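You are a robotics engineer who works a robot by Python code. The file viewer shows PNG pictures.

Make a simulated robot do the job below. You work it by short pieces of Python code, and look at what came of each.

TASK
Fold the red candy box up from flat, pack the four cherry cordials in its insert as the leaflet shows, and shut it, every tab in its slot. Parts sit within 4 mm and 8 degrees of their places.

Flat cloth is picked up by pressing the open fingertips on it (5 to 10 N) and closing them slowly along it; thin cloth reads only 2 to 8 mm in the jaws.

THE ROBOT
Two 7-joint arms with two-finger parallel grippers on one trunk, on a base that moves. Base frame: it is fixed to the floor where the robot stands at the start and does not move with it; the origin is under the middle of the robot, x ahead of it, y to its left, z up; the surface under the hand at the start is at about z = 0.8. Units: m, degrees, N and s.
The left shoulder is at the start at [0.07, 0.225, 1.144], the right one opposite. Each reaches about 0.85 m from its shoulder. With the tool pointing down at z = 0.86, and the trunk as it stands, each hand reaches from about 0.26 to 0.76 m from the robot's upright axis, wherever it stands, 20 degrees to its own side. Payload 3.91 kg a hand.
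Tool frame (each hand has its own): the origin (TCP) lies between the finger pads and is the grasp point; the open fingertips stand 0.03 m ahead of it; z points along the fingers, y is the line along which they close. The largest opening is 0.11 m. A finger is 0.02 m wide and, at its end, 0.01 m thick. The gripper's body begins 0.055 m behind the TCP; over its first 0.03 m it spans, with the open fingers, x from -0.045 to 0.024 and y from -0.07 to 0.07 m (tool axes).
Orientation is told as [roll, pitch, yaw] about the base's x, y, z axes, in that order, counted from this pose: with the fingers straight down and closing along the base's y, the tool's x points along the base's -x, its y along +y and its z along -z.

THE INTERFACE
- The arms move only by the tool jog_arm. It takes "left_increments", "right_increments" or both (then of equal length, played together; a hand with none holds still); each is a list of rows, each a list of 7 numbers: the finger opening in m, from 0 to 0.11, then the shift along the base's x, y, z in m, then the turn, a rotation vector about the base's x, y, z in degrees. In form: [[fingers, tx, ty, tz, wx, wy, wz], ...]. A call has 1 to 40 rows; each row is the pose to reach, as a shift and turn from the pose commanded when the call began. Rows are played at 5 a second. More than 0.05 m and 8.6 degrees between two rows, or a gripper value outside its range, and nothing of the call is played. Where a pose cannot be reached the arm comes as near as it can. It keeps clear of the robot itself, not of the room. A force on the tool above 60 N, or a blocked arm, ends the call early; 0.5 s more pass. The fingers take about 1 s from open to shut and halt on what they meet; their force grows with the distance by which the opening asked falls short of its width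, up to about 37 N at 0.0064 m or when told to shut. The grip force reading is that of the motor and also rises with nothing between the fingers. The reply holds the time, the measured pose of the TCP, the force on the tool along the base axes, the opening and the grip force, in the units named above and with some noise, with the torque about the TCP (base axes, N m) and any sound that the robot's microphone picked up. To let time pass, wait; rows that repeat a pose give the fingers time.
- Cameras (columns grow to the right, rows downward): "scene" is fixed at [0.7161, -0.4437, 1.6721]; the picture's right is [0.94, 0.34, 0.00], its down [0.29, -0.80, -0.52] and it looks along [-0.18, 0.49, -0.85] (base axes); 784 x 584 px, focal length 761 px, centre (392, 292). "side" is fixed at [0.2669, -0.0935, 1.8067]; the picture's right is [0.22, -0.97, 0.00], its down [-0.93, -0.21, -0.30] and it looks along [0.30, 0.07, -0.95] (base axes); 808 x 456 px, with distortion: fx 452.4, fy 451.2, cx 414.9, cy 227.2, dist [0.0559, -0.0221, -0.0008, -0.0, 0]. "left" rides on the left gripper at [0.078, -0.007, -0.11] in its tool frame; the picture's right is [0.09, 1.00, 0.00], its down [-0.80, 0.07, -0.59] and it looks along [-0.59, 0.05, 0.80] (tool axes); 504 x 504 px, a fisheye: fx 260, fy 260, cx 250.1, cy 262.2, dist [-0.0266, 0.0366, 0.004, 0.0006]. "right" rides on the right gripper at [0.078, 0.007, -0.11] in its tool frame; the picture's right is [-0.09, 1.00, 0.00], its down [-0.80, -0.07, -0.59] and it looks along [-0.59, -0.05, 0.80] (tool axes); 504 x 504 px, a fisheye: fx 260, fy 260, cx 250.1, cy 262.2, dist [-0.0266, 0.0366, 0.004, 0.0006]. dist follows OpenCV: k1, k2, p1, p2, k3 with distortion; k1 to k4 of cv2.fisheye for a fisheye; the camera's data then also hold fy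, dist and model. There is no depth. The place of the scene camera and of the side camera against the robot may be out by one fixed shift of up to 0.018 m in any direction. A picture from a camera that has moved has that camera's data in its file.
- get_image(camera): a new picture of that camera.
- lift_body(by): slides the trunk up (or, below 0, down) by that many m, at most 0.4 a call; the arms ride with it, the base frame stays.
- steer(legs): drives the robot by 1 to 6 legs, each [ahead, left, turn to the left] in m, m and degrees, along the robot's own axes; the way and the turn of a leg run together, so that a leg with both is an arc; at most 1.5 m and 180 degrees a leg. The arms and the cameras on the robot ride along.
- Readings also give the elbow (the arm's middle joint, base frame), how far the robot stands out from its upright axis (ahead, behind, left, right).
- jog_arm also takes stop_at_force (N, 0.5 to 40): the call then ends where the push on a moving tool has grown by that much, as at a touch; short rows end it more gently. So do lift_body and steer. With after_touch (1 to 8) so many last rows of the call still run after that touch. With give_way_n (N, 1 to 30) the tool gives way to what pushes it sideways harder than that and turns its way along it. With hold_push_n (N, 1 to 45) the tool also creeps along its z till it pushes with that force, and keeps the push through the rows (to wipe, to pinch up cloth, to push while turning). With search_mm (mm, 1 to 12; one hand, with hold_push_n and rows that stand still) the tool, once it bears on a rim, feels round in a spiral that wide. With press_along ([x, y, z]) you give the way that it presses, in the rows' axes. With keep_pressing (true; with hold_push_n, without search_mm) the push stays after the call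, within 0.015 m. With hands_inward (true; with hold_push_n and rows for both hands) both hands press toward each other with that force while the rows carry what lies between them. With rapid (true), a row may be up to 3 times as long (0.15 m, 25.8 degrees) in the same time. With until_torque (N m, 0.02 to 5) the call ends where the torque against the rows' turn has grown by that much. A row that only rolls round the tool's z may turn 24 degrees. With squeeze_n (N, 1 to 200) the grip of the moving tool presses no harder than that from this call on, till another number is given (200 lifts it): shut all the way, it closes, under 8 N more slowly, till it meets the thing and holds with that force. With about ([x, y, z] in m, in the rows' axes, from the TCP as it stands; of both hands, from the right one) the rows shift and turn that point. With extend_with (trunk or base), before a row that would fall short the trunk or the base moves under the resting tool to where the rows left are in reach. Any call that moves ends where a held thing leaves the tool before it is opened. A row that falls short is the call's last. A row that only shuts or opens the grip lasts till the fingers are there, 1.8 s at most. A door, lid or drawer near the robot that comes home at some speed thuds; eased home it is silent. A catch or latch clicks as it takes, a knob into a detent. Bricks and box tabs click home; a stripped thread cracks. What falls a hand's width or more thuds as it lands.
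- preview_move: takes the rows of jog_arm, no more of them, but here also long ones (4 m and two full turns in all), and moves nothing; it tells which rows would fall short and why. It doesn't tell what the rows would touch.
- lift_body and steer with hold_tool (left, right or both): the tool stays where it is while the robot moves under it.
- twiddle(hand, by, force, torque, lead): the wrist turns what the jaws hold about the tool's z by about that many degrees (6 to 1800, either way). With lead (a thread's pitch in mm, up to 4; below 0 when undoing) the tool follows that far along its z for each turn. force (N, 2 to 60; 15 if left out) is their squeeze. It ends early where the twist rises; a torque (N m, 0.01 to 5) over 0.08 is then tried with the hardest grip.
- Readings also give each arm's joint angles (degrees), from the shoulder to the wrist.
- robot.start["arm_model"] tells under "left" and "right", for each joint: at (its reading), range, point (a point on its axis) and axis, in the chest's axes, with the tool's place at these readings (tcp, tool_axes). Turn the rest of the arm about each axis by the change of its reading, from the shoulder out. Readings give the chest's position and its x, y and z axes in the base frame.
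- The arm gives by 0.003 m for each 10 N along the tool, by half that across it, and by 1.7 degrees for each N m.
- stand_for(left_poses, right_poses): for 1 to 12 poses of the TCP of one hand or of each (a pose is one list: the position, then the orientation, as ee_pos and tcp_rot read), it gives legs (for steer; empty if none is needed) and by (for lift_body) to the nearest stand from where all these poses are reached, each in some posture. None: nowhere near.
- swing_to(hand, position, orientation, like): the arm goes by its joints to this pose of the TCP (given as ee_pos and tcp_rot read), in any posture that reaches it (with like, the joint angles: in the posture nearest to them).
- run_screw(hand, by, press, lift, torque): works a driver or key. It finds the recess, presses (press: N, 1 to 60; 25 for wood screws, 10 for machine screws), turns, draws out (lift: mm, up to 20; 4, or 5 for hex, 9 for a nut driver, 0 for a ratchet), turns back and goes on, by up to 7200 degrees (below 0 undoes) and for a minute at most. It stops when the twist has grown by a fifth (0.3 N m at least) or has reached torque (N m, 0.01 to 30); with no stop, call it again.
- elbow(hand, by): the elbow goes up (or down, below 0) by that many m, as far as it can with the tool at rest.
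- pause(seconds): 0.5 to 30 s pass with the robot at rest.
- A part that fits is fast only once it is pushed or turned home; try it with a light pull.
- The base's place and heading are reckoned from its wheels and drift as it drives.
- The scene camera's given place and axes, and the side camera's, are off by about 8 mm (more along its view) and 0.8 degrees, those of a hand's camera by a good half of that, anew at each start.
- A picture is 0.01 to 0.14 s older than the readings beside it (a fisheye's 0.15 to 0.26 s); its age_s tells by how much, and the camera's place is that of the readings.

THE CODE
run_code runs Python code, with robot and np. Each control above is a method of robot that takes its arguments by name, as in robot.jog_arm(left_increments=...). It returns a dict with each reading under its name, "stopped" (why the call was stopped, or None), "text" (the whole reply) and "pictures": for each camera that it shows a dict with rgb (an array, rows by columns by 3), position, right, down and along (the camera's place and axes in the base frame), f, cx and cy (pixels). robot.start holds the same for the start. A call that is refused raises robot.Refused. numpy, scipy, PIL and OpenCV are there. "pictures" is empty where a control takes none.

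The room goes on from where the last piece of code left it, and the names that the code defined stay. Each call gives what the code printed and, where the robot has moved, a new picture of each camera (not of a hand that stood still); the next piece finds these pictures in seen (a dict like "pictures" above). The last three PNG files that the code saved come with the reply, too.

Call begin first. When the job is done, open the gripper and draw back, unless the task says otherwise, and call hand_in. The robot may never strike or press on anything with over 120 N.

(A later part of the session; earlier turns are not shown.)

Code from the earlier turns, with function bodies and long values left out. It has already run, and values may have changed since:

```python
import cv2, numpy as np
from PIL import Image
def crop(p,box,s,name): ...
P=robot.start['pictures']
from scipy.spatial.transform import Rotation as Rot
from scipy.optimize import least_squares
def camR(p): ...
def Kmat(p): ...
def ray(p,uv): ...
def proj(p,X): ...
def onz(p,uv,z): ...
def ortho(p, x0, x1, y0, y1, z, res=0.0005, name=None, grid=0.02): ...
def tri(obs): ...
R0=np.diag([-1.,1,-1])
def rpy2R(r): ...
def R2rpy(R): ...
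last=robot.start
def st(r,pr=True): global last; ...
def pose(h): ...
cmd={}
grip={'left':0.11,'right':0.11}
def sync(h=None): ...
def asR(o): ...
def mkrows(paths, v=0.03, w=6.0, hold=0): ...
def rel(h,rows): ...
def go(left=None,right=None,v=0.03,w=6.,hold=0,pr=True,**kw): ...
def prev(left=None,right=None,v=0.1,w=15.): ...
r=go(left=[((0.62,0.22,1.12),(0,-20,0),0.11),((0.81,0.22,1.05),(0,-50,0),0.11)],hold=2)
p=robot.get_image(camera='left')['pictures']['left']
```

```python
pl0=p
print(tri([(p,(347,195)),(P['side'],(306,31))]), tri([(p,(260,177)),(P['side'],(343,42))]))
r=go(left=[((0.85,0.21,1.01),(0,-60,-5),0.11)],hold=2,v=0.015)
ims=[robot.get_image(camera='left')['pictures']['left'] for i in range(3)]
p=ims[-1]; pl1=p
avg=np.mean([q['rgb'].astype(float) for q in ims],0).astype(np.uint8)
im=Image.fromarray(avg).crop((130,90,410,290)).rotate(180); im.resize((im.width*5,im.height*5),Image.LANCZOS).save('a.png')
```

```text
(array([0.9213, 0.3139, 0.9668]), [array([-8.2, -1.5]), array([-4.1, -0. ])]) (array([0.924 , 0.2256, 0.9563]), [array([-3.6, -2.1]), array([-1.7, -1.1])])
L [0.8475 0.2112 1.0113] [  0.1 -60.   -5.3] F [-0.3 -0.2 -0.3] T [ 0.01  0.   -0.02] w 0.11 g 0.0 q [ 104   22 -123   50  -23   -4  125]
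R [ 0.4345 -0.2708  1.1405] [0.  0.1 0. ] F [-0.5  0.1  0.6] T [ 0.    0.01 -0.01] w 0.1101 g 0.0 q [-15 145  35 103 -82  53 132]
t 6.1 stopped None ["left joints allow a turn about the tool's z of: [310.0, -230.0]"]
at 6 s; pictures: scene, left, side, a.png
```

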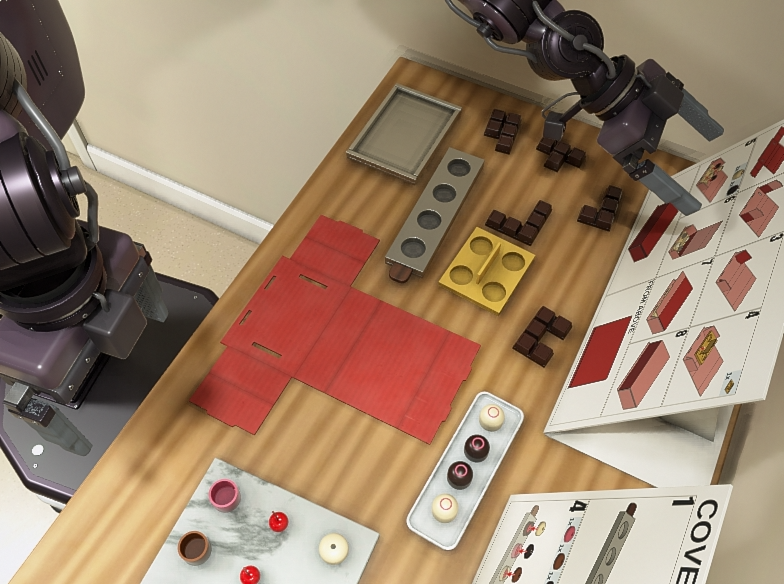

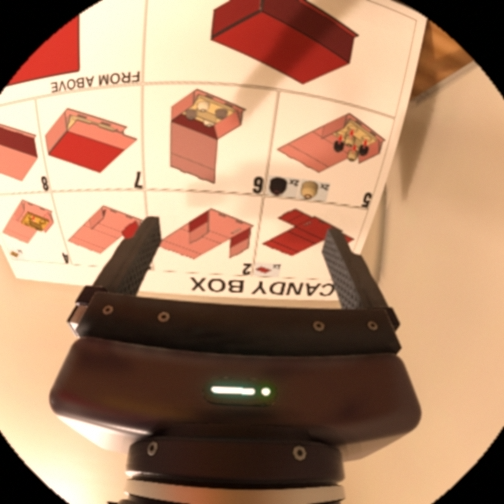

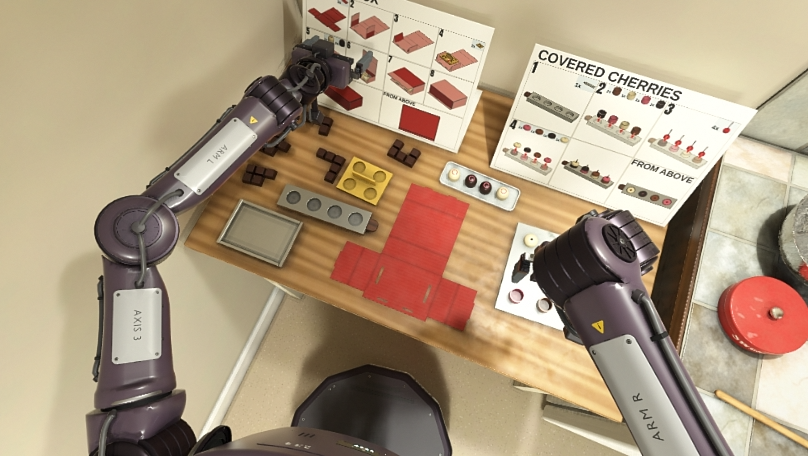

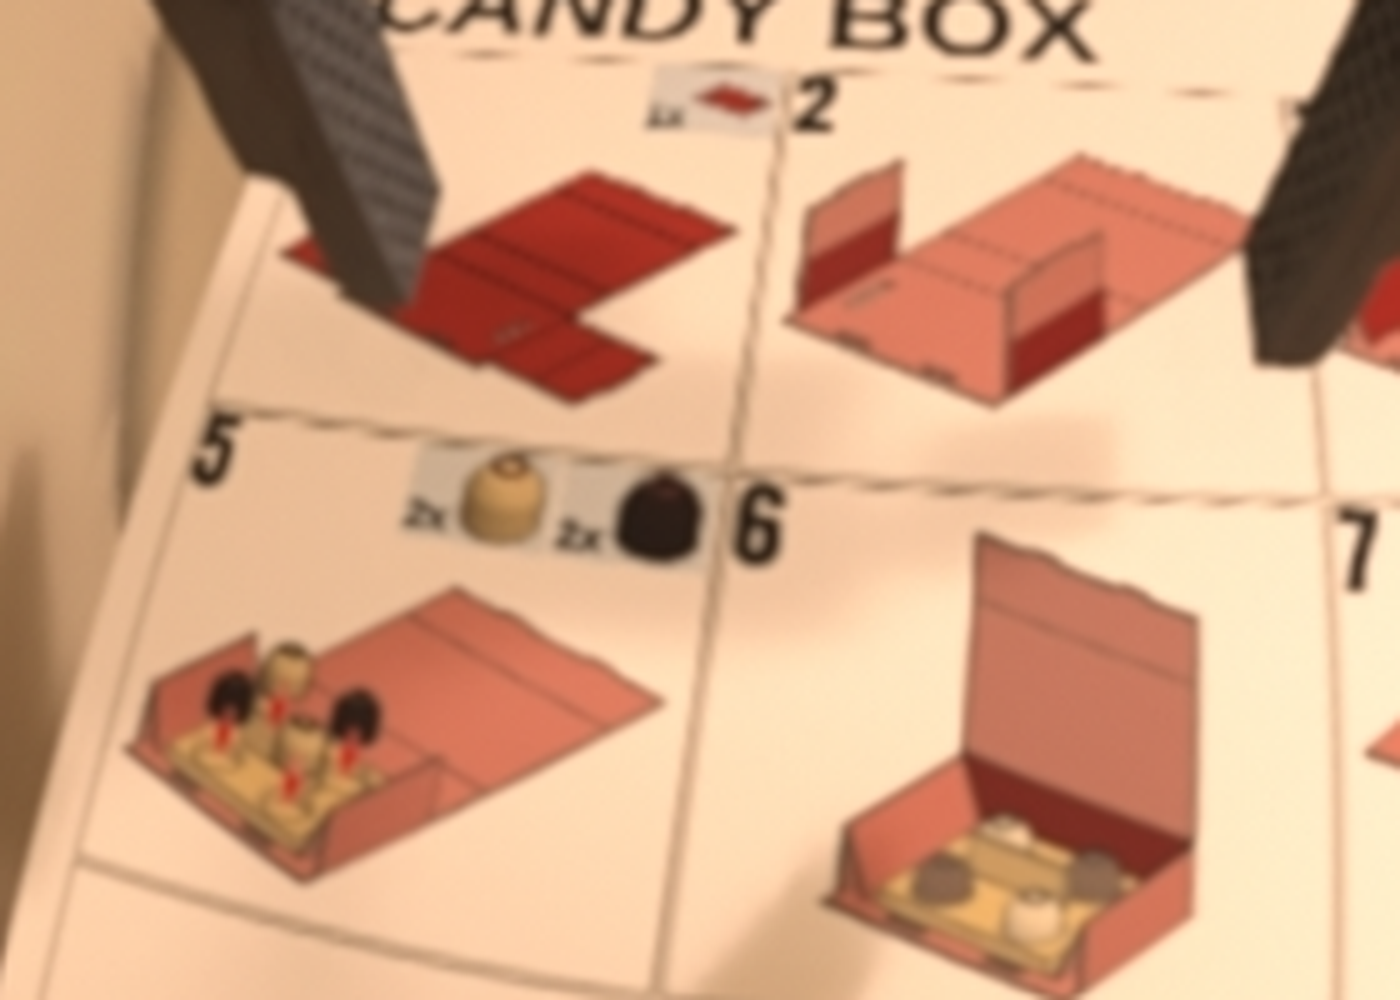

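```python
crop(seen['scene'],(520,20,740,230),5,'b.png')
r=go(left=[((0.72,0.2,1.06),(0,-35,-5),0.11),((0.50,0.06,0.95),(0,0,-7.5),0.11)],hold=2)
p=robot.get_image(camera='left')['pictures']['left']; pl2=p
crop(p,(20,20,480,320),3,'a.png')
ortho(p,0.34,0.6,-0.2,0.2,0.8,0.0003,'c.png')
```

```text
L [0.4989 0.0629 0.951 ] [-0.4  0.2 -7.6] F [ 0.5 -0.3  1.1] T [0.   0.03 0.01] w 0.11 g 0.1 q [ 117   18 -114   92  -74   25  155]
R [ 0.4349 -0.2712  1.1415] [0.  0.1 0. ] F [ 0.3 -0.1 -0.1] T [ 0.01 -0.03 -0.01] w 0.1101 g 0.0 q [-15 145  35 103 -82  53 132]
t 10.3 stopped None ["left joints allow a turn about the tool's z of: [340.0, -20.0]"]
at 10 s; pictures: scene, left, side, b.png, a.png, c.png
```

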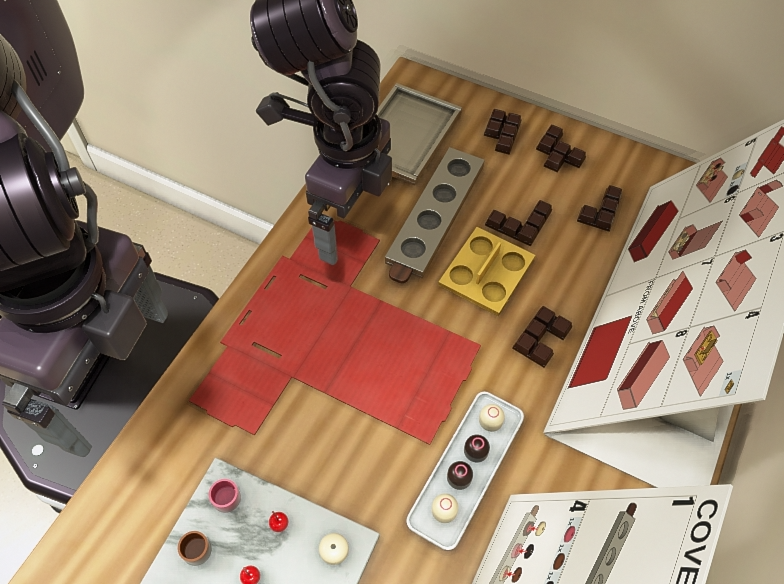

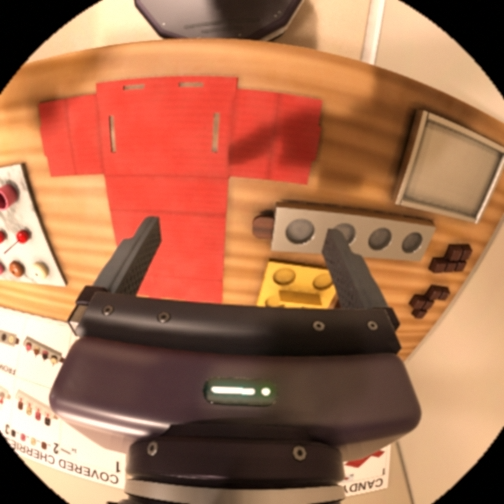

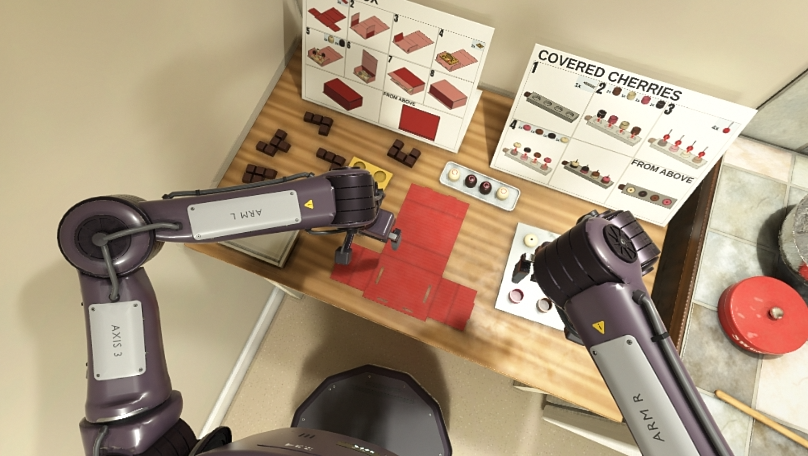

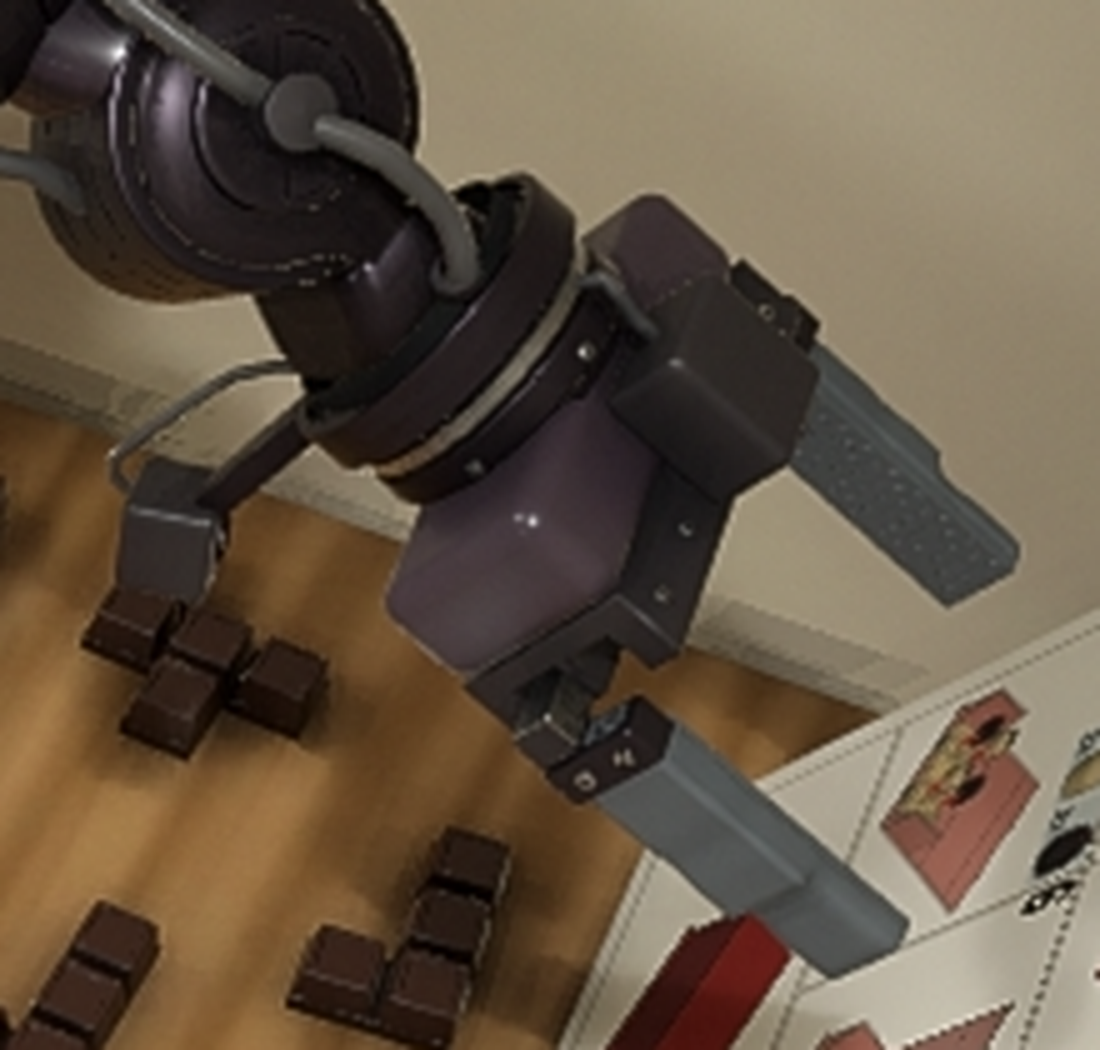

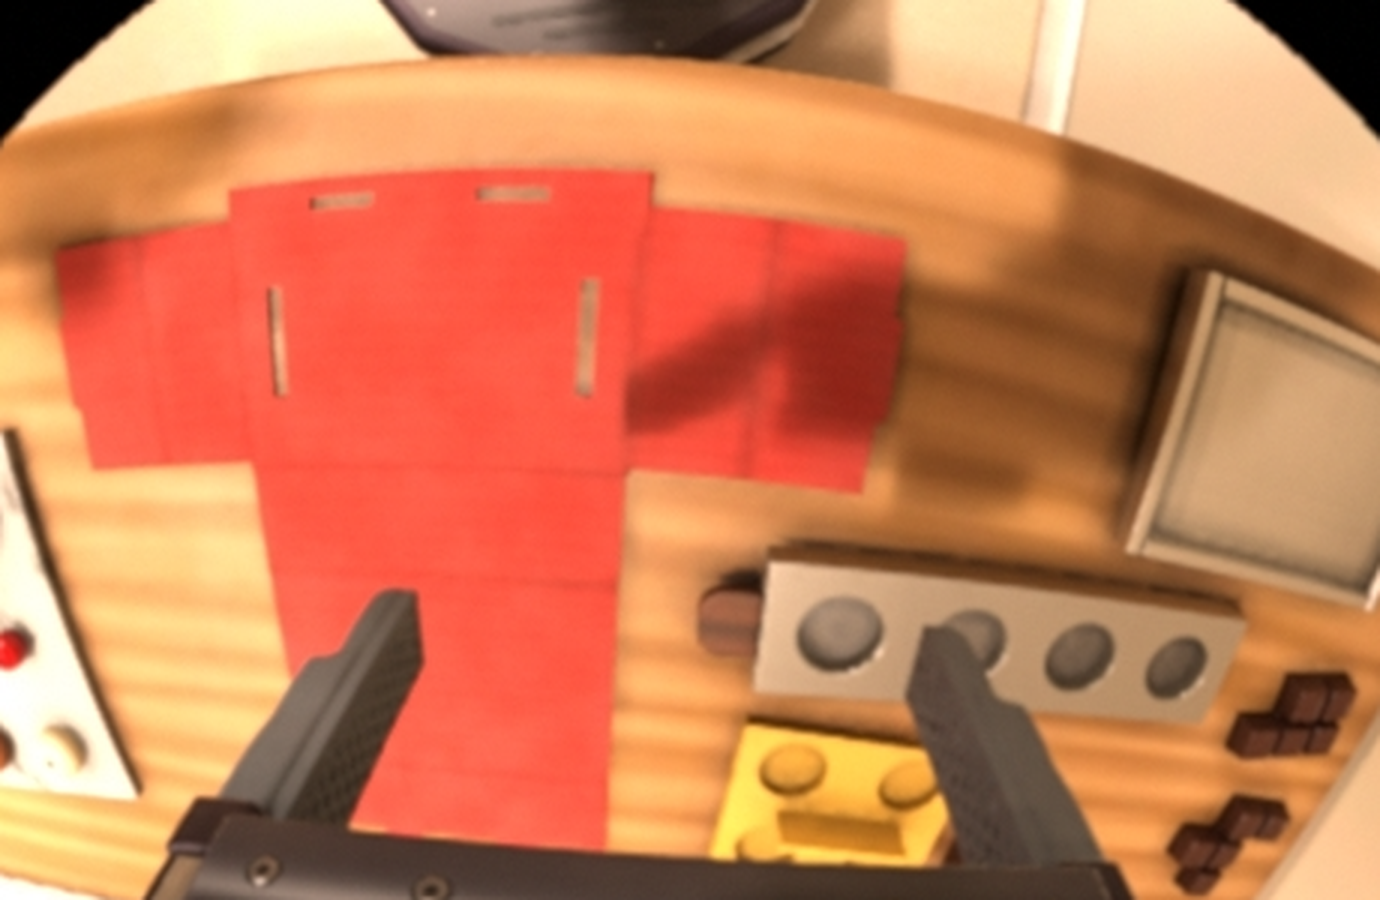

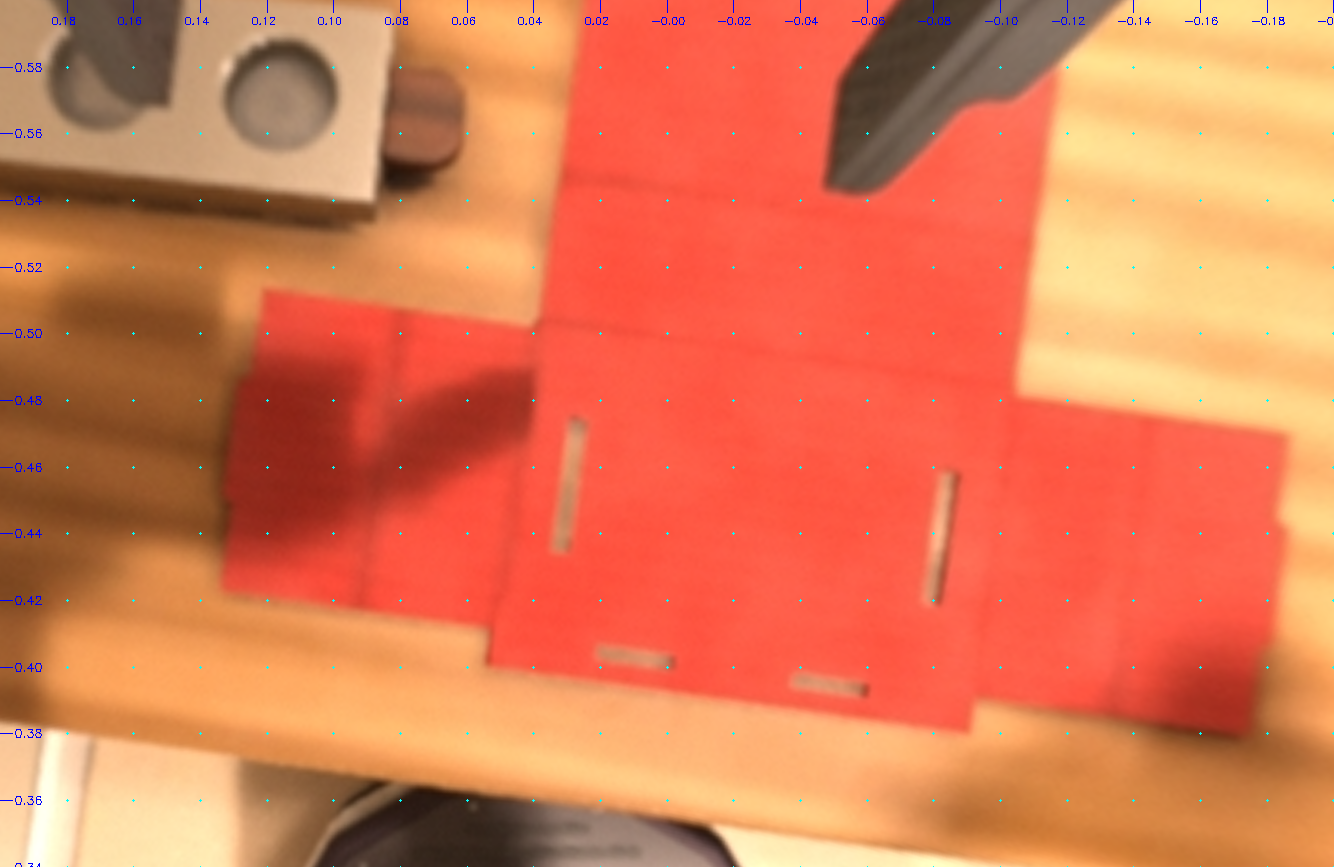

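```python
def st(r,pr=True):
    global last
    last=r
    if pr:
        for h in('left','right'):
            print(h[0].upper(),np.round(r[h+'_ee_pos'],4),np.round(r[h+'_tcp_rot'],1),'F',np.round(r.get(h+'_mean force',r[h+'_ft_force']),1),'T',np.round(r[h+'_torque'],2),'w',r[h+'_grip_width'],'g',r[h+'_grasp_force'],'q',np.round(r[h+'_joint angles']).astype(int),'el',np.round(r[h+'_elbow'],2))
        ex=[l for l in r['text'].split('\n') if not any(l.startswith(k) for k in ('left_','right_','t:','trunk','robot x','stands out','chest'))]
        print('t',r['t'],'stopped',r['stopped'],ex)
    return r
def snap(c): return robot.get_image(camera=c)['pictures'][c]
calL=[]; calR=[]
def calshot(h,lst):
    r=st(robot.pause(seconds=0.6),False); p=snap(h); p['tcp']=pose(h); lst.append(p); return p
print(last['left_elbow'])
calshot('left',calL)
go(left=[((0.46,0.02,0.95),(0,0,-50),0.11)],hold=1); calshot('left',calL)
go(left=[((0.45,-0.02,0.93),(0,0,-97),0.11)],hold=1); calshot('left',calL)
go(left=[((0.46,0.07,0.87),(0,0,-97),0.11)],hold=1); calshot('left',calL)
```

```text
[0.3307, 0.302, 1.2712]
L [0.458  0.0219 0.9505] [  0.2   0.  -50.2] F [ 0.4  0.5 -0.7] T [0.   0.02 0.01] w 0.11 g 0.0 q [ 122   13 -115   99  -68   28  124] el [0.33 0.27 1.29]
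R [ 0.435  -0.2713  1.1413] [0.  0.1 0. ] F [-0.4  0.4  0.6] T [-0.01 -0.01 -0.01] w 0.1101 g 0.0 q [-15 145  35 103 -82  53 132] el [ 0.15 -0.39  1.39]
t 13.2 stopped None ["left joints allow a turn about the tool's z of: [320.0, -50.0]"]
L [ 0.4492 -0.0183  0.932 ] [ -0.3  -0.1 -97.2] F [-0.4 -0.3  0.5] T [-0.04  0.01 -0.01] w 0.11 g 0.2 q [ 123    5 -119   97  -60   30   84] el [0.33 0.24 1.3 ]
R [ 0.435  -0.2717  1.1413] [0.  0.1 0. ] F [-0.6  1.   1. ] T [0.   0.03 0.05] w 0.1101 g 0.0 q [-15 146  35 103 -82  53 132] el [ 0.15 -0.39  1.38]
t 15.7 stopped None ["left joints allow a turn about the tool's z of: [280.0, -90.0]"]
L [0.4586 0.0728 0.8705] [ -0.2  -0.2 -96.9] F [ 0.  -0.2  0.6] T [-0.02  0.01 -0.02] w 0.11 g 0.1 q [ 120   17 -129  104  -55   21   77] el [0.33 0.29 1.28]
R [ 0.4348 -0.2715  1.1414] [0.1 0.1 0. ] F [-0.7 -0.4 -0.5] T [ 0.01 -0.02  0.  ] w 0.1101 g 0.1 q [-15 146  35 103 -82  53 132] el [ 0.15 -0.39  1.38]
t 17.8 stopped None ["left joints allow a turn about the tool's z of: [260.0, -100.0]"]
at 18 s; pictures: scene, left, side
```

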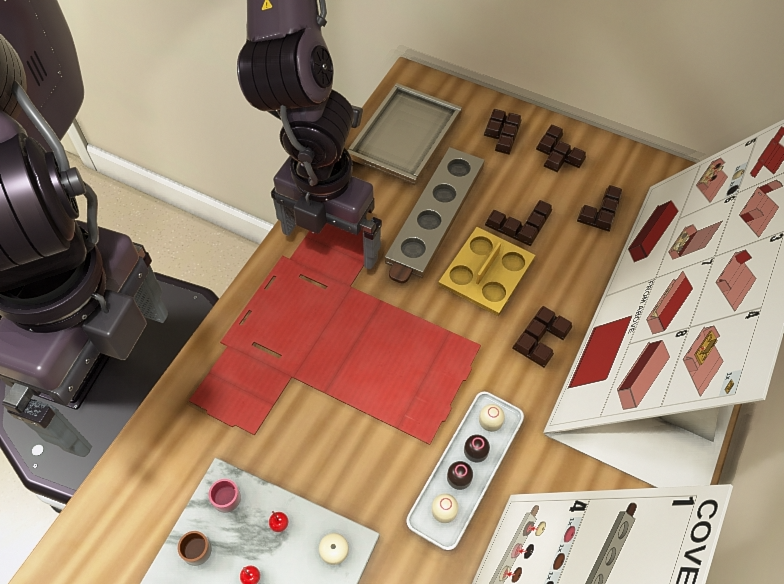

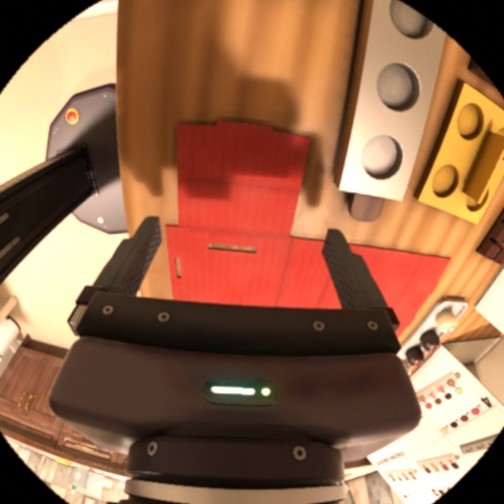

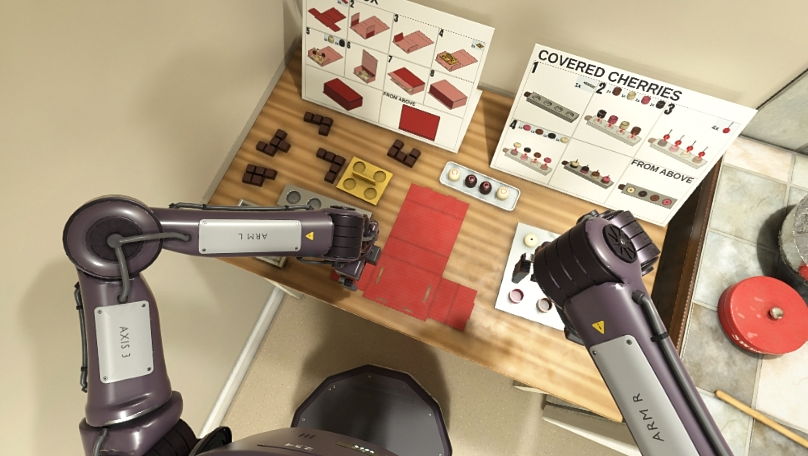

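```python
sync()
def touch(h,zmin,f=3,v=0.002):
    p=cmd[h][0].copy(); p[2]=zmin
    r=go(**{h:[(p,None,None)]},v=v,stop_at_force=f,pr=False)
    r=st(robot.pause(seconds=0.6),False)
    print('touch',h,r[h+'_ee_pos'],r[h+'_tcp_rot'],r[h+'_mean force']); 
    return r
go(left=[((0.455,0.17,0.86),(0,0,-97.3),0.0)],hold=4,pr=False)
r=touch('left',0.81)
```

```text
STOP stopped in row 18 (left hand): the force on the tool changed by as much as was asked; the commanded pose now lies on the row's line, as far along as the tool got
touch left [0.4541, 0.1702, 0.8314] [-0.1, 0.0, -97.4] [0.57, -0.63, 1.81]
at 25 s; pictures: scene, left, side
```

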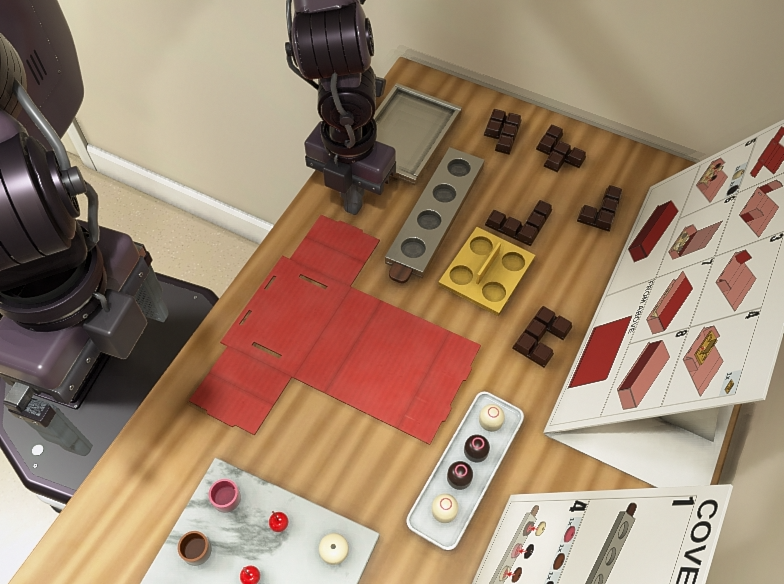

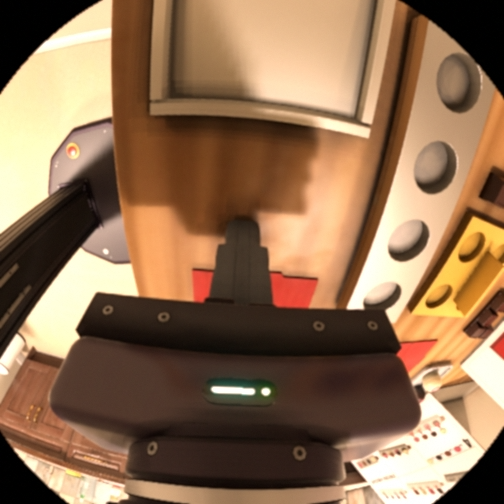

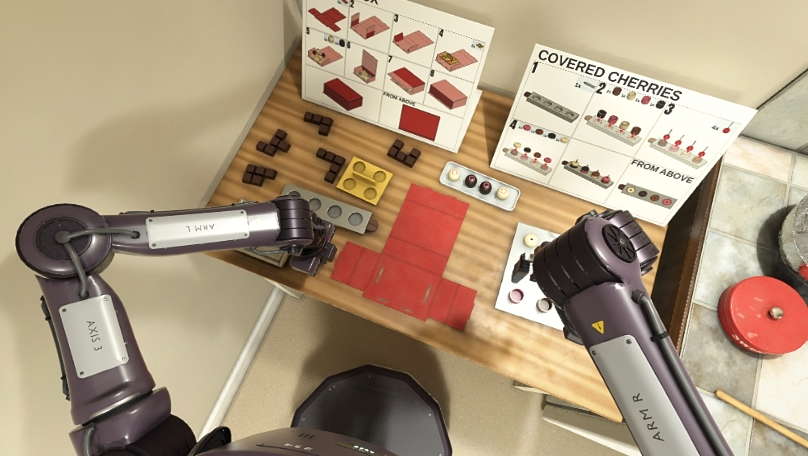

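```python
print(last['left_elbow'])
go(left=[((0.455,0.17,0.86),None,None),((0.445,-0.03,0.86),None,None),((0.445,-0.03,0.845),None,None)],hold=1,pr=False)
r=touch('left',0.82)
go(left=[((0.445,-0.03,0.88),None,0.11)],hold=3,pr=False); sync(); calshot('left',calL)
go(left=[((0.47,-0.03,0.93),(0,0,-150),0.11)],hold=1); calshot('left',calL)
go(left=[((0.50,-0.03,0.95),(0,0,-187),0.11)],hold=1); calshot('left',calL)
```

```text
[0.3108, 0.3831, 1.2294]
STOP stopped in row 7 (left hand): the force on the tool changed by as much as was asked; the commanded pose now lies on the row's line, as far along as the tool got
touch left [0.4454, -0.0323, 0.8341] [0.2, 0.1, -97.3] [0.14, -0.04, -0.17]
L [ 0.4691 -0.0302  0.9311] [   0.    -0.2 -150. ] F [ 0.4  0.5 -0.1] T [0.   0.   0.01] w 0.1096 g 0.2 q [ 120    3 -118   90  -63   30   27] el [0.33 0.22 1.29]
R [ 0.4357 -0.2724  1.141 ] [0.  0.1 0. ] F [ 0.2 -0.4  0. ] T [ 0.01 -0.02 -0.03] w 0.1101 g 0.0 q [-15 145  35 103 -82  53 133] el [ 0.15 -0.39  1.39]
t 34.3 stopped None ["left joints allow a turn about the tool's z of: [220.0, -150.0]"]
L [ 0.5003 -0.028   0.9508] [ -0.1  -0.2 173.1] F [ 0.6 -0.2  0.8] T [-0.01  0.03  0.02] w 0.1096 g 0.1 q [ 125   -2 -125   84  -58   38  -11] el [0.32 0.2  1.31]
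R [ 0.4355 -0.2724  1.141 ] [0.  0.1 0. ] F [0.4 0.7 0.6] T [ 0.   -0.03  0.  ] w 0.1101 g 0.2 q [-15 145  35 103 -82  53 133] el [ 0.16 -0.39  1.39]
t 36.7 stopped None ["left joints allow a turn about the tool's z of: [180.0, -190.0]"]
at 37 s; pictures: scene, left, side
```

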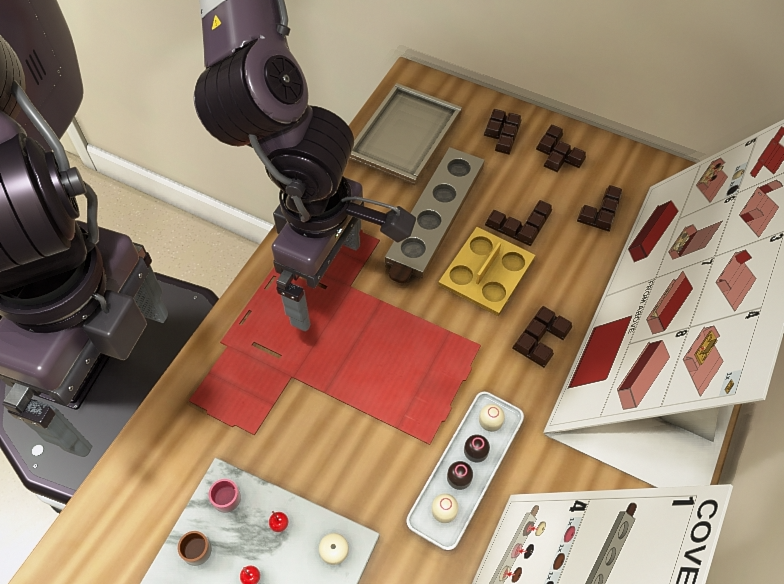

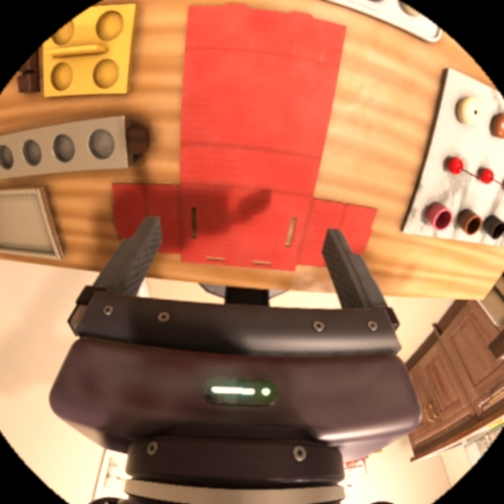

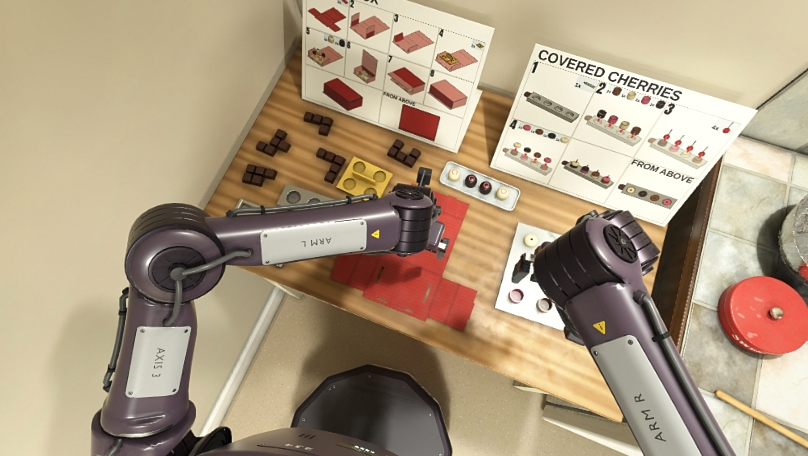

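```python
go(left=[((0.47,0.05,0.98),(0,0,-140),0.11),((0.48,0.17,1.0),(0,0,-97.3),0.11)],hold=1,pr=False)
sync()
calshot('right',calR)
go(right=[((0.50,-0.10,0.97),(0,0,-7),0.11)],hold=1); calshot('right',calR)
go(right=[((0.46,-0.06,0.94),(0,0,40),0.11)],hold=1,pr=False); calshot('right',calR)
go(right=[((0.44,-0.05,0.93),(0,0,83),0.11)],hold=1,pr=False); calshot('right',calR)
go(right=[((0.43,-0.13,0.87),(0,0,83),0.11)],hold=1,pr=False); calshot('right',calR)
go(right=[((0.47,-0.06,0.93),(0,0,130),0.11)],hold=1,pr=False); calshot('right',calR)
go(right=[((0.50,-0.06,0.95),(0,0,173),0.11)],hold=1); calshot('right',calR)
```

```text
L [0.4791 0.1716 1.0013] [ -0.2  -0.1 -97.4] F [0.  0.5 0.5] T [ 0.03  0.02 -0.02] w 0.1096 g 0.0 q [ 133   33 -124  104  -74   31   57] el [0.27 0.38 1.32]
R [ 0.48   -0.1513  1.0185] [ 0.4 -0.1 -4.9] F [0.3 0.  0.2] T [-0.01 -0.01 -0.02] w 0.1101 g 0.0 q [-54 146  68 100 -84  28 158] el [ 0.29 -0.38  1.29]
t 43.4 stopped None ['right hand out of reach, approached as far as the arm can: row 7 (row 7: joint 2, 5 at its end (1 is at the shoulder); short by 0.018 m and 1.0 degrees)', "right joints allow a turn about the tool's z of: [10.0, -330.0]"]
L [0.48   0.1719 1.0012] [ -0.2  -0.1 -97.3] F [ 1.2 -0.3 -0.2] T [ 0.01 -0.01 -0.02] w 0.1096 g 0.0 q [ 133   33 -124  104  -74   32   57] el [0.27 0.37 1.32]
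R [ 0.451  -0.1204  0.9805] [ -0.5  -0.6 139.9] F [ 0.  -0.5  0.4] T [0.02 0.   0.02] w 0.1101 g 0.1 q [-63 146  75 107 -83  22  22] el [ 0.3  -0.38  1.26]
t 56.1 stopped None ['right hand out of reach, approached as far as the arm can: row 3 (row 3: joint 2, 5 at its end (1 is at the shoulder); short by 0.006 m and 5.0 degrees)', "right joints allow a turn about the tool's z of: [150.0, -190.0]"]
at 57 s; pictures: scene, right, left, side
```

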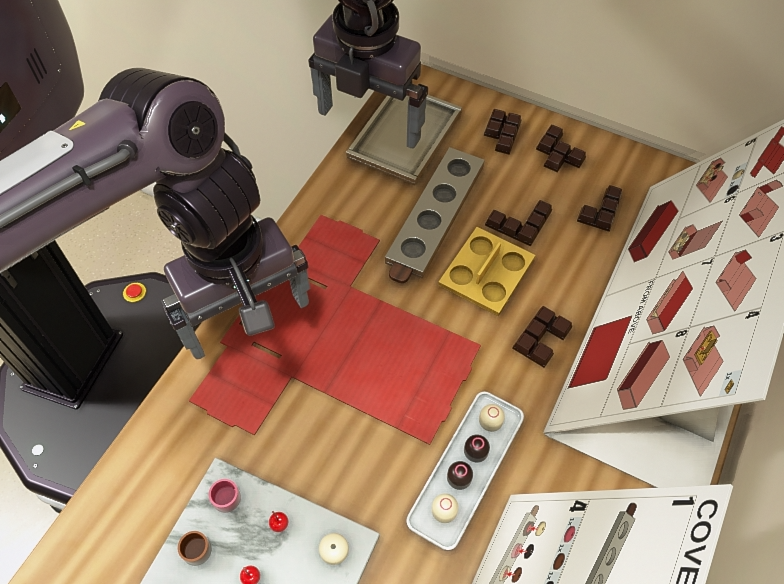

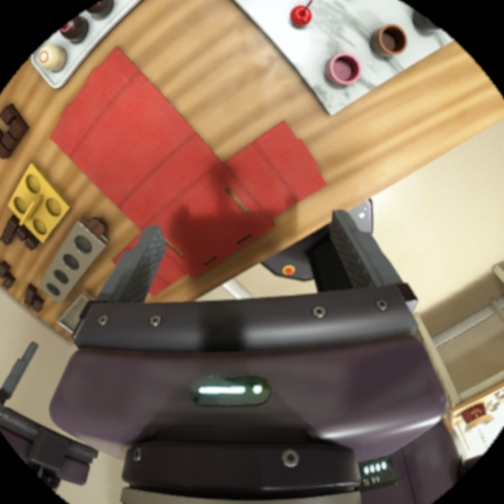

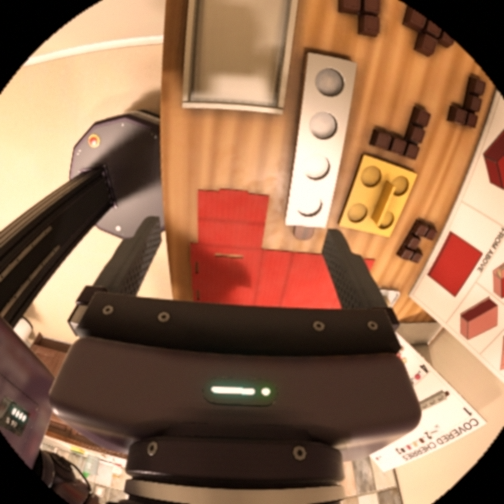

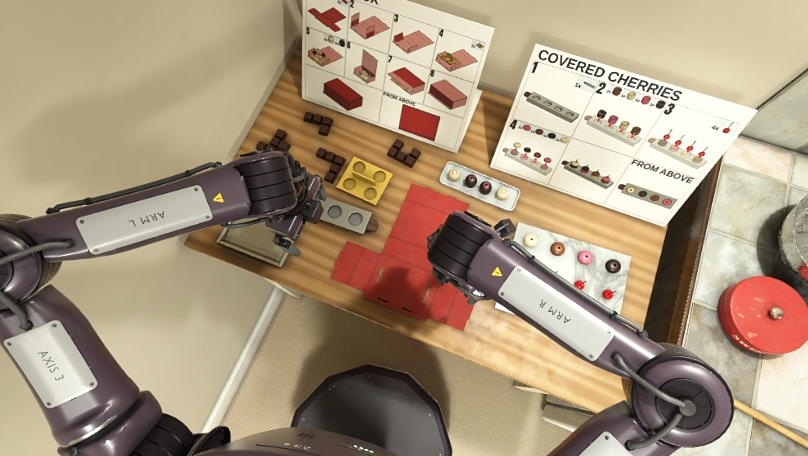

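```python
AM=robot.start['arm_model']
def fk(h,q,r=None):
    r=r or last; m=AM[h]; R=np.eye(3); t=np.zeros(3); pts=[]
    for i in range(7):
        a=np.array(m['axis'][i]); a=a/np.linalg.norm(a); p=np.array(m['point'][i])
        pts.append(R@p+t)
        Ri=Rot.from_rotvec(a*np.radians(q[i]-m['at'][i])).as_matrix()
        t=t+R@(p-Ri@p); R=R@Ri
    C=np.array(r['chest axes']).T; c=np.array(r['chest position'])
    return c+C@(R@np.array(m['tcp'])+t), C@R@np.array(m['tool_axes']).T, np.array([c+C@p for p in pts])
for h in('left','right'):
    p,R,pts=fk(h,last[h+'_joint angles']); print(p,R2rpy(R),pts[3],last[h+'_elbow'])
def ik(h,pos,ori,q0,wq=0.0002):
    R=asR(ori); rg=np.array(AM[h]['range'])
    def f(q):
        p,Rq,_=fk(h,q); return np.r_[(p-pos)*10,Rot.from_matrix(Rq@R.T).as_rotvec(),(q-q0)*wq]
    s=least_squares(f,np.clip(q0,rg[:,0]+1,rg[:,1]-1),bounds=(rg[:,0],rg[:,1]))
    return s.x,np.linalg.norm(s.fun[:6])
rng=np.random.default_rng(0); rg=np.array(AM['right']['range'])
for i in range(14):
    q0=rng.uniform(rg[:,0],rg[:,1])
    q,e=ik('right',np.array([0.44,-0.1,0.9]),(0,0,83),q0)
    if e<0.01: print(np.round(q),np.round(e,4),fk('right',q)[2][3],np.min(np.minimum(q-rg[:,0],rg[:,1]-q)).round())
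```

```text
[0.4765 0.173  1.004 ] [  0.1473  -0.1322 -97.4197] [0.2685 0.3775 1.315 ] [0.2675, 0.3748, 1.3157]
[ 0.4474 -0.1193  0.983 ] [ -0.5811  -0.3897 139.7772] [ 0.3037 -0.3737  1.2623] [0.3039, -0.375, 1.2605]
[100.  32. -99. 106. -84.   7.  81.] 0.0007 [ 0.332  -0.3643  1.1913] 0.0
[100.  32. -99. 106. -84.   7.  81.] 0.0006 [ 0.332  -0.3643  1.1913] 0.0
at 57 s; pictures: none, as the robot has not moved
```

```python
def sols(h,pos,ori,n=40):
    rg=np.array(AM[h]['range']); out=[]
    for i in range(n):
        q0=rng.uniform(rg[:,0],rg[:,1])
        q,e=ik(h,np.array(pos),ori,q0,1e-6)
        if e<0.003: out.append((np.min(np.minimum(q-rg[:,0],rg[:,1]-q)),q))
    for m,q in sorted(out,key=lambda a:-a[0])[:10]: print(np.round(q),round(m),fk(h,q)[2][3])
sols('right',[0.44,-0.15,0.98],(0,0,83),60)
print(ik('right',np.array([0.44,-0.15,0.98]),(0,0,83),np.array([125,15,-120,100,-60,30,80.])))
```

```text
[ 137.   31. -130.  114.  -63.   31.   83.] 17 [ 0.2587 -0.3666  1.333 ]
[ 134.   33. -126.  113.  -68.   29.   81.] 16 [ 0.265  -0.3744  1.3198]
[ 144.   27. -139.  115.  -53.   35.   86.] 8 [ 0.2443 -0.3455  1.3602]
[-52. 144.  62. 112. -75.  26.  79.] 3 [ 0.2751 -0.3854  1.2963]
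[ 149.   21. -146.  116.  -42.   38.   90.] 1 [ 0.2295 -0.3194  1.3839]
[-46. 147.  55. 113. -68.  29.  81.] 0 [ 0.2652 -0.3748  1.319 ]
[-46. 147.  54. 113. -68.  29.  81.] 0 [ 0.265  -0.3746  1.3195]
[-46. 147.  54. 113. -68.  29.  81.] 0 [ 0.2647 -0.3741  1.3202]
[-46. 147.  54. 113. -67.  29.  81.] 0 [ 0.2644 -0.3739  1.3207]
[-46. 147.  54. 113. -67.  30.  81.] 0 [ 0.2642 -0.3736  1.3211]
(array([ 134.1497,   33.2186, -125.8913,  113.1692,  -67.5146,   29.4561,   81.2442]), np.float64(6.160628773020326e-05))
at 57 s; pictures: none, as the robot has not moved
```

```python
sync()
go(right=[((0.45,-0.27,1.10),(0,0,83),0.11)],hold=1)
q,e=ik('right',np.array([0.45,-0.27,1.10]),(0,0,83),np.array([137,31,-130,114,-63,31,83.])); print(q,e)
try:
    r=st(robot.swing_to(hand='right',position=[0.45,-0.27,1.10],orientation=[0,0,83],like=[float(a) for a in q]))
except robot.Refused as ex: print('refused',ex)
sync()
```

```text
L [0.4801 0.1713 1.0012] [ -0.2   0.  -97.4] F [-0.3 -1.3  0.2] T [ 0.04 -0.01 -0.01] w 0.1096 g 0.0 q [ 133   33 -124  104  -74   32   57] el [0.27 0.37 1.31]
R [ 0.4494 -0.2708  1.0987] [-0.1  0.1 83.1] F [0.4 0.5 0.3] T [ 0.01  0.   -0.01] w 0.1101 g 0.0 q [-21 142  36 105 -78  47  54] el [ 0.17 -0.4   1.37]
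t 59.4 stopped None ["right joints allow a turn about the tool's z of: [120.0, -230.0]"]
[ 156.978    38.0116 -141.8133  103.2014  -79.7325   45.7244   52.6726] 0.00013830527231648408
L [0.4803 0.1713 1.0012] [ -0.2   0.  -97.3] F [-0.6  0.3 -0.1] T [0.01 0.03 0.  ] w 0.1096 g 0.0 q [ 133   33 -125  104  -73   32   57] el [0.27 0.37 1.31]
R [ 0.4498 -0.271   1.0996] [ 0.   0.2 83.1] F [ 0.3 -0.1  0. ] T [-0.05  0.01  0.01] w 0.1101 g 0.1 q [ 155   40 -138  104  -84   43   52] el [ 0.18 -0.41  1.36]
t 66.0 stopped None []
at 66 s; pictures: scene, right, side
```

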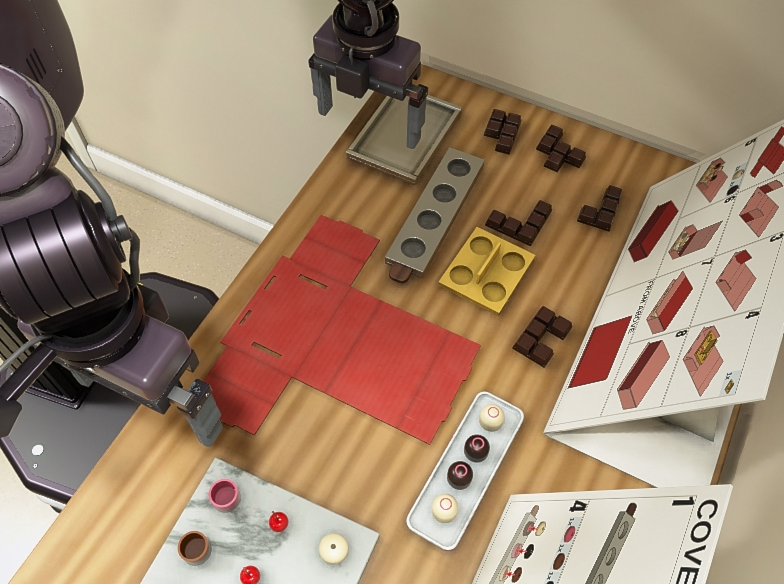

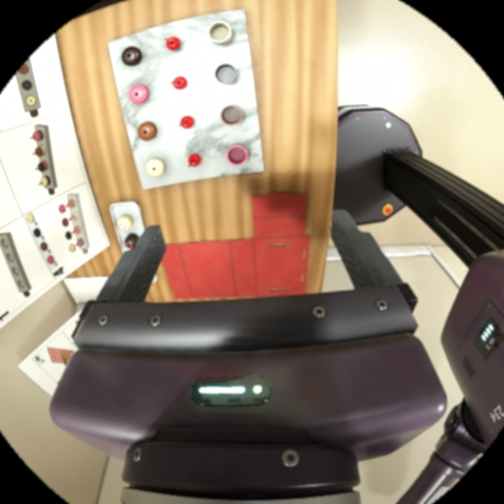

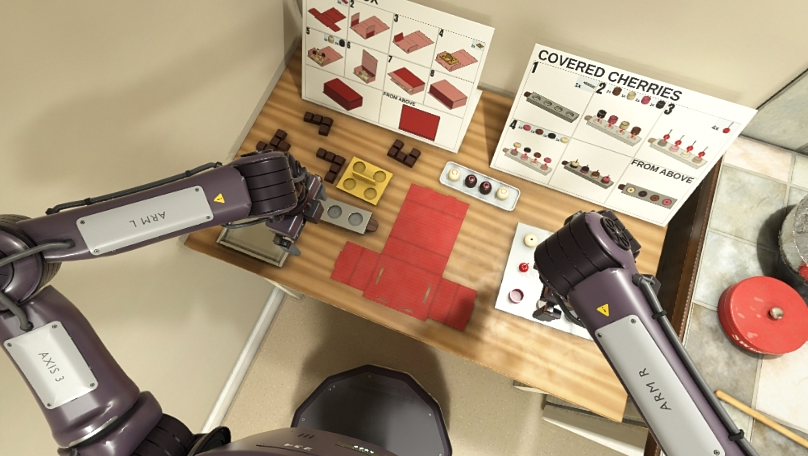

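```python
S0=[snap('scene'),snap('side')]
calR=calR[:3]
for pos,ori in [((0.44,-0.13,0.98),(0,0,83)),((0.44,-0.05,0.93),(0,0,83)),((0.43,-0.13,0.87),(0,0,83)),((0.47,-0.06,0.93),(0,0,130)),((0.50,-0.06,0.95),(0,0,173)),((0.46,-0.07,0.94),(0,0,83)),((0.50,-0.07,0.95),(0,0,10))]:
    r=go(right=[(pos,ori,0.11)],hold=1,pr=False)
    if r['stopped']: break
    calshot('right',calR)
st(last)
go(right=[((0.44,-0.15,0.95),(0,0,82.7),0.11)],hold=1)
```

```text
L [0.4814 0.173  1.0018] [ -0.2  -0.1 -97.3] F [ 0.2 -0.2 -0.1] T [0.01 0.   0.01] w 0.1096 g 0.1 q [ 133   33 -125  104  -73   32   57] el [0.27 0.37 1.32]
R [ 0.4998 -0.0683  0.95  ] [ 0.  -0.2 10. ] F [-0.1 -0.   0. ] T [-0.03  0.    0.02] w 0.1101 g 0.0 q [ 117   19 -114   93  -74   25  152] el [ 0.33 -0.3   1.27]
t 86.6 stopped None []
L [0.4809 0.1716 1.0006] [ -0.2  -0.1 -97.3] F [-0.4 -0.3 -0.8] T [-0.02  0.01  0.04] w 0.1096 g 0.0 q [ 133   33 -125  104  -73   32   57] el [0.27 0.37 1.32]
R [ 0.4392 -0.1495  0.9505] [ 0.3 -0.2 82.5] F [-0.8  0.7 -1.1] T [-0.03  0.    0.01] w 0.1101 g 0.1 q [ 130   34 -125  114  -67   25   83] el [ 0.28 -0.38  1.3 ]
t 90.6 stopped None ["right joints allow a turn about the tool's z of: [90.0, -260.0]"]
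at 91 s; pictures: scene, right, side
```

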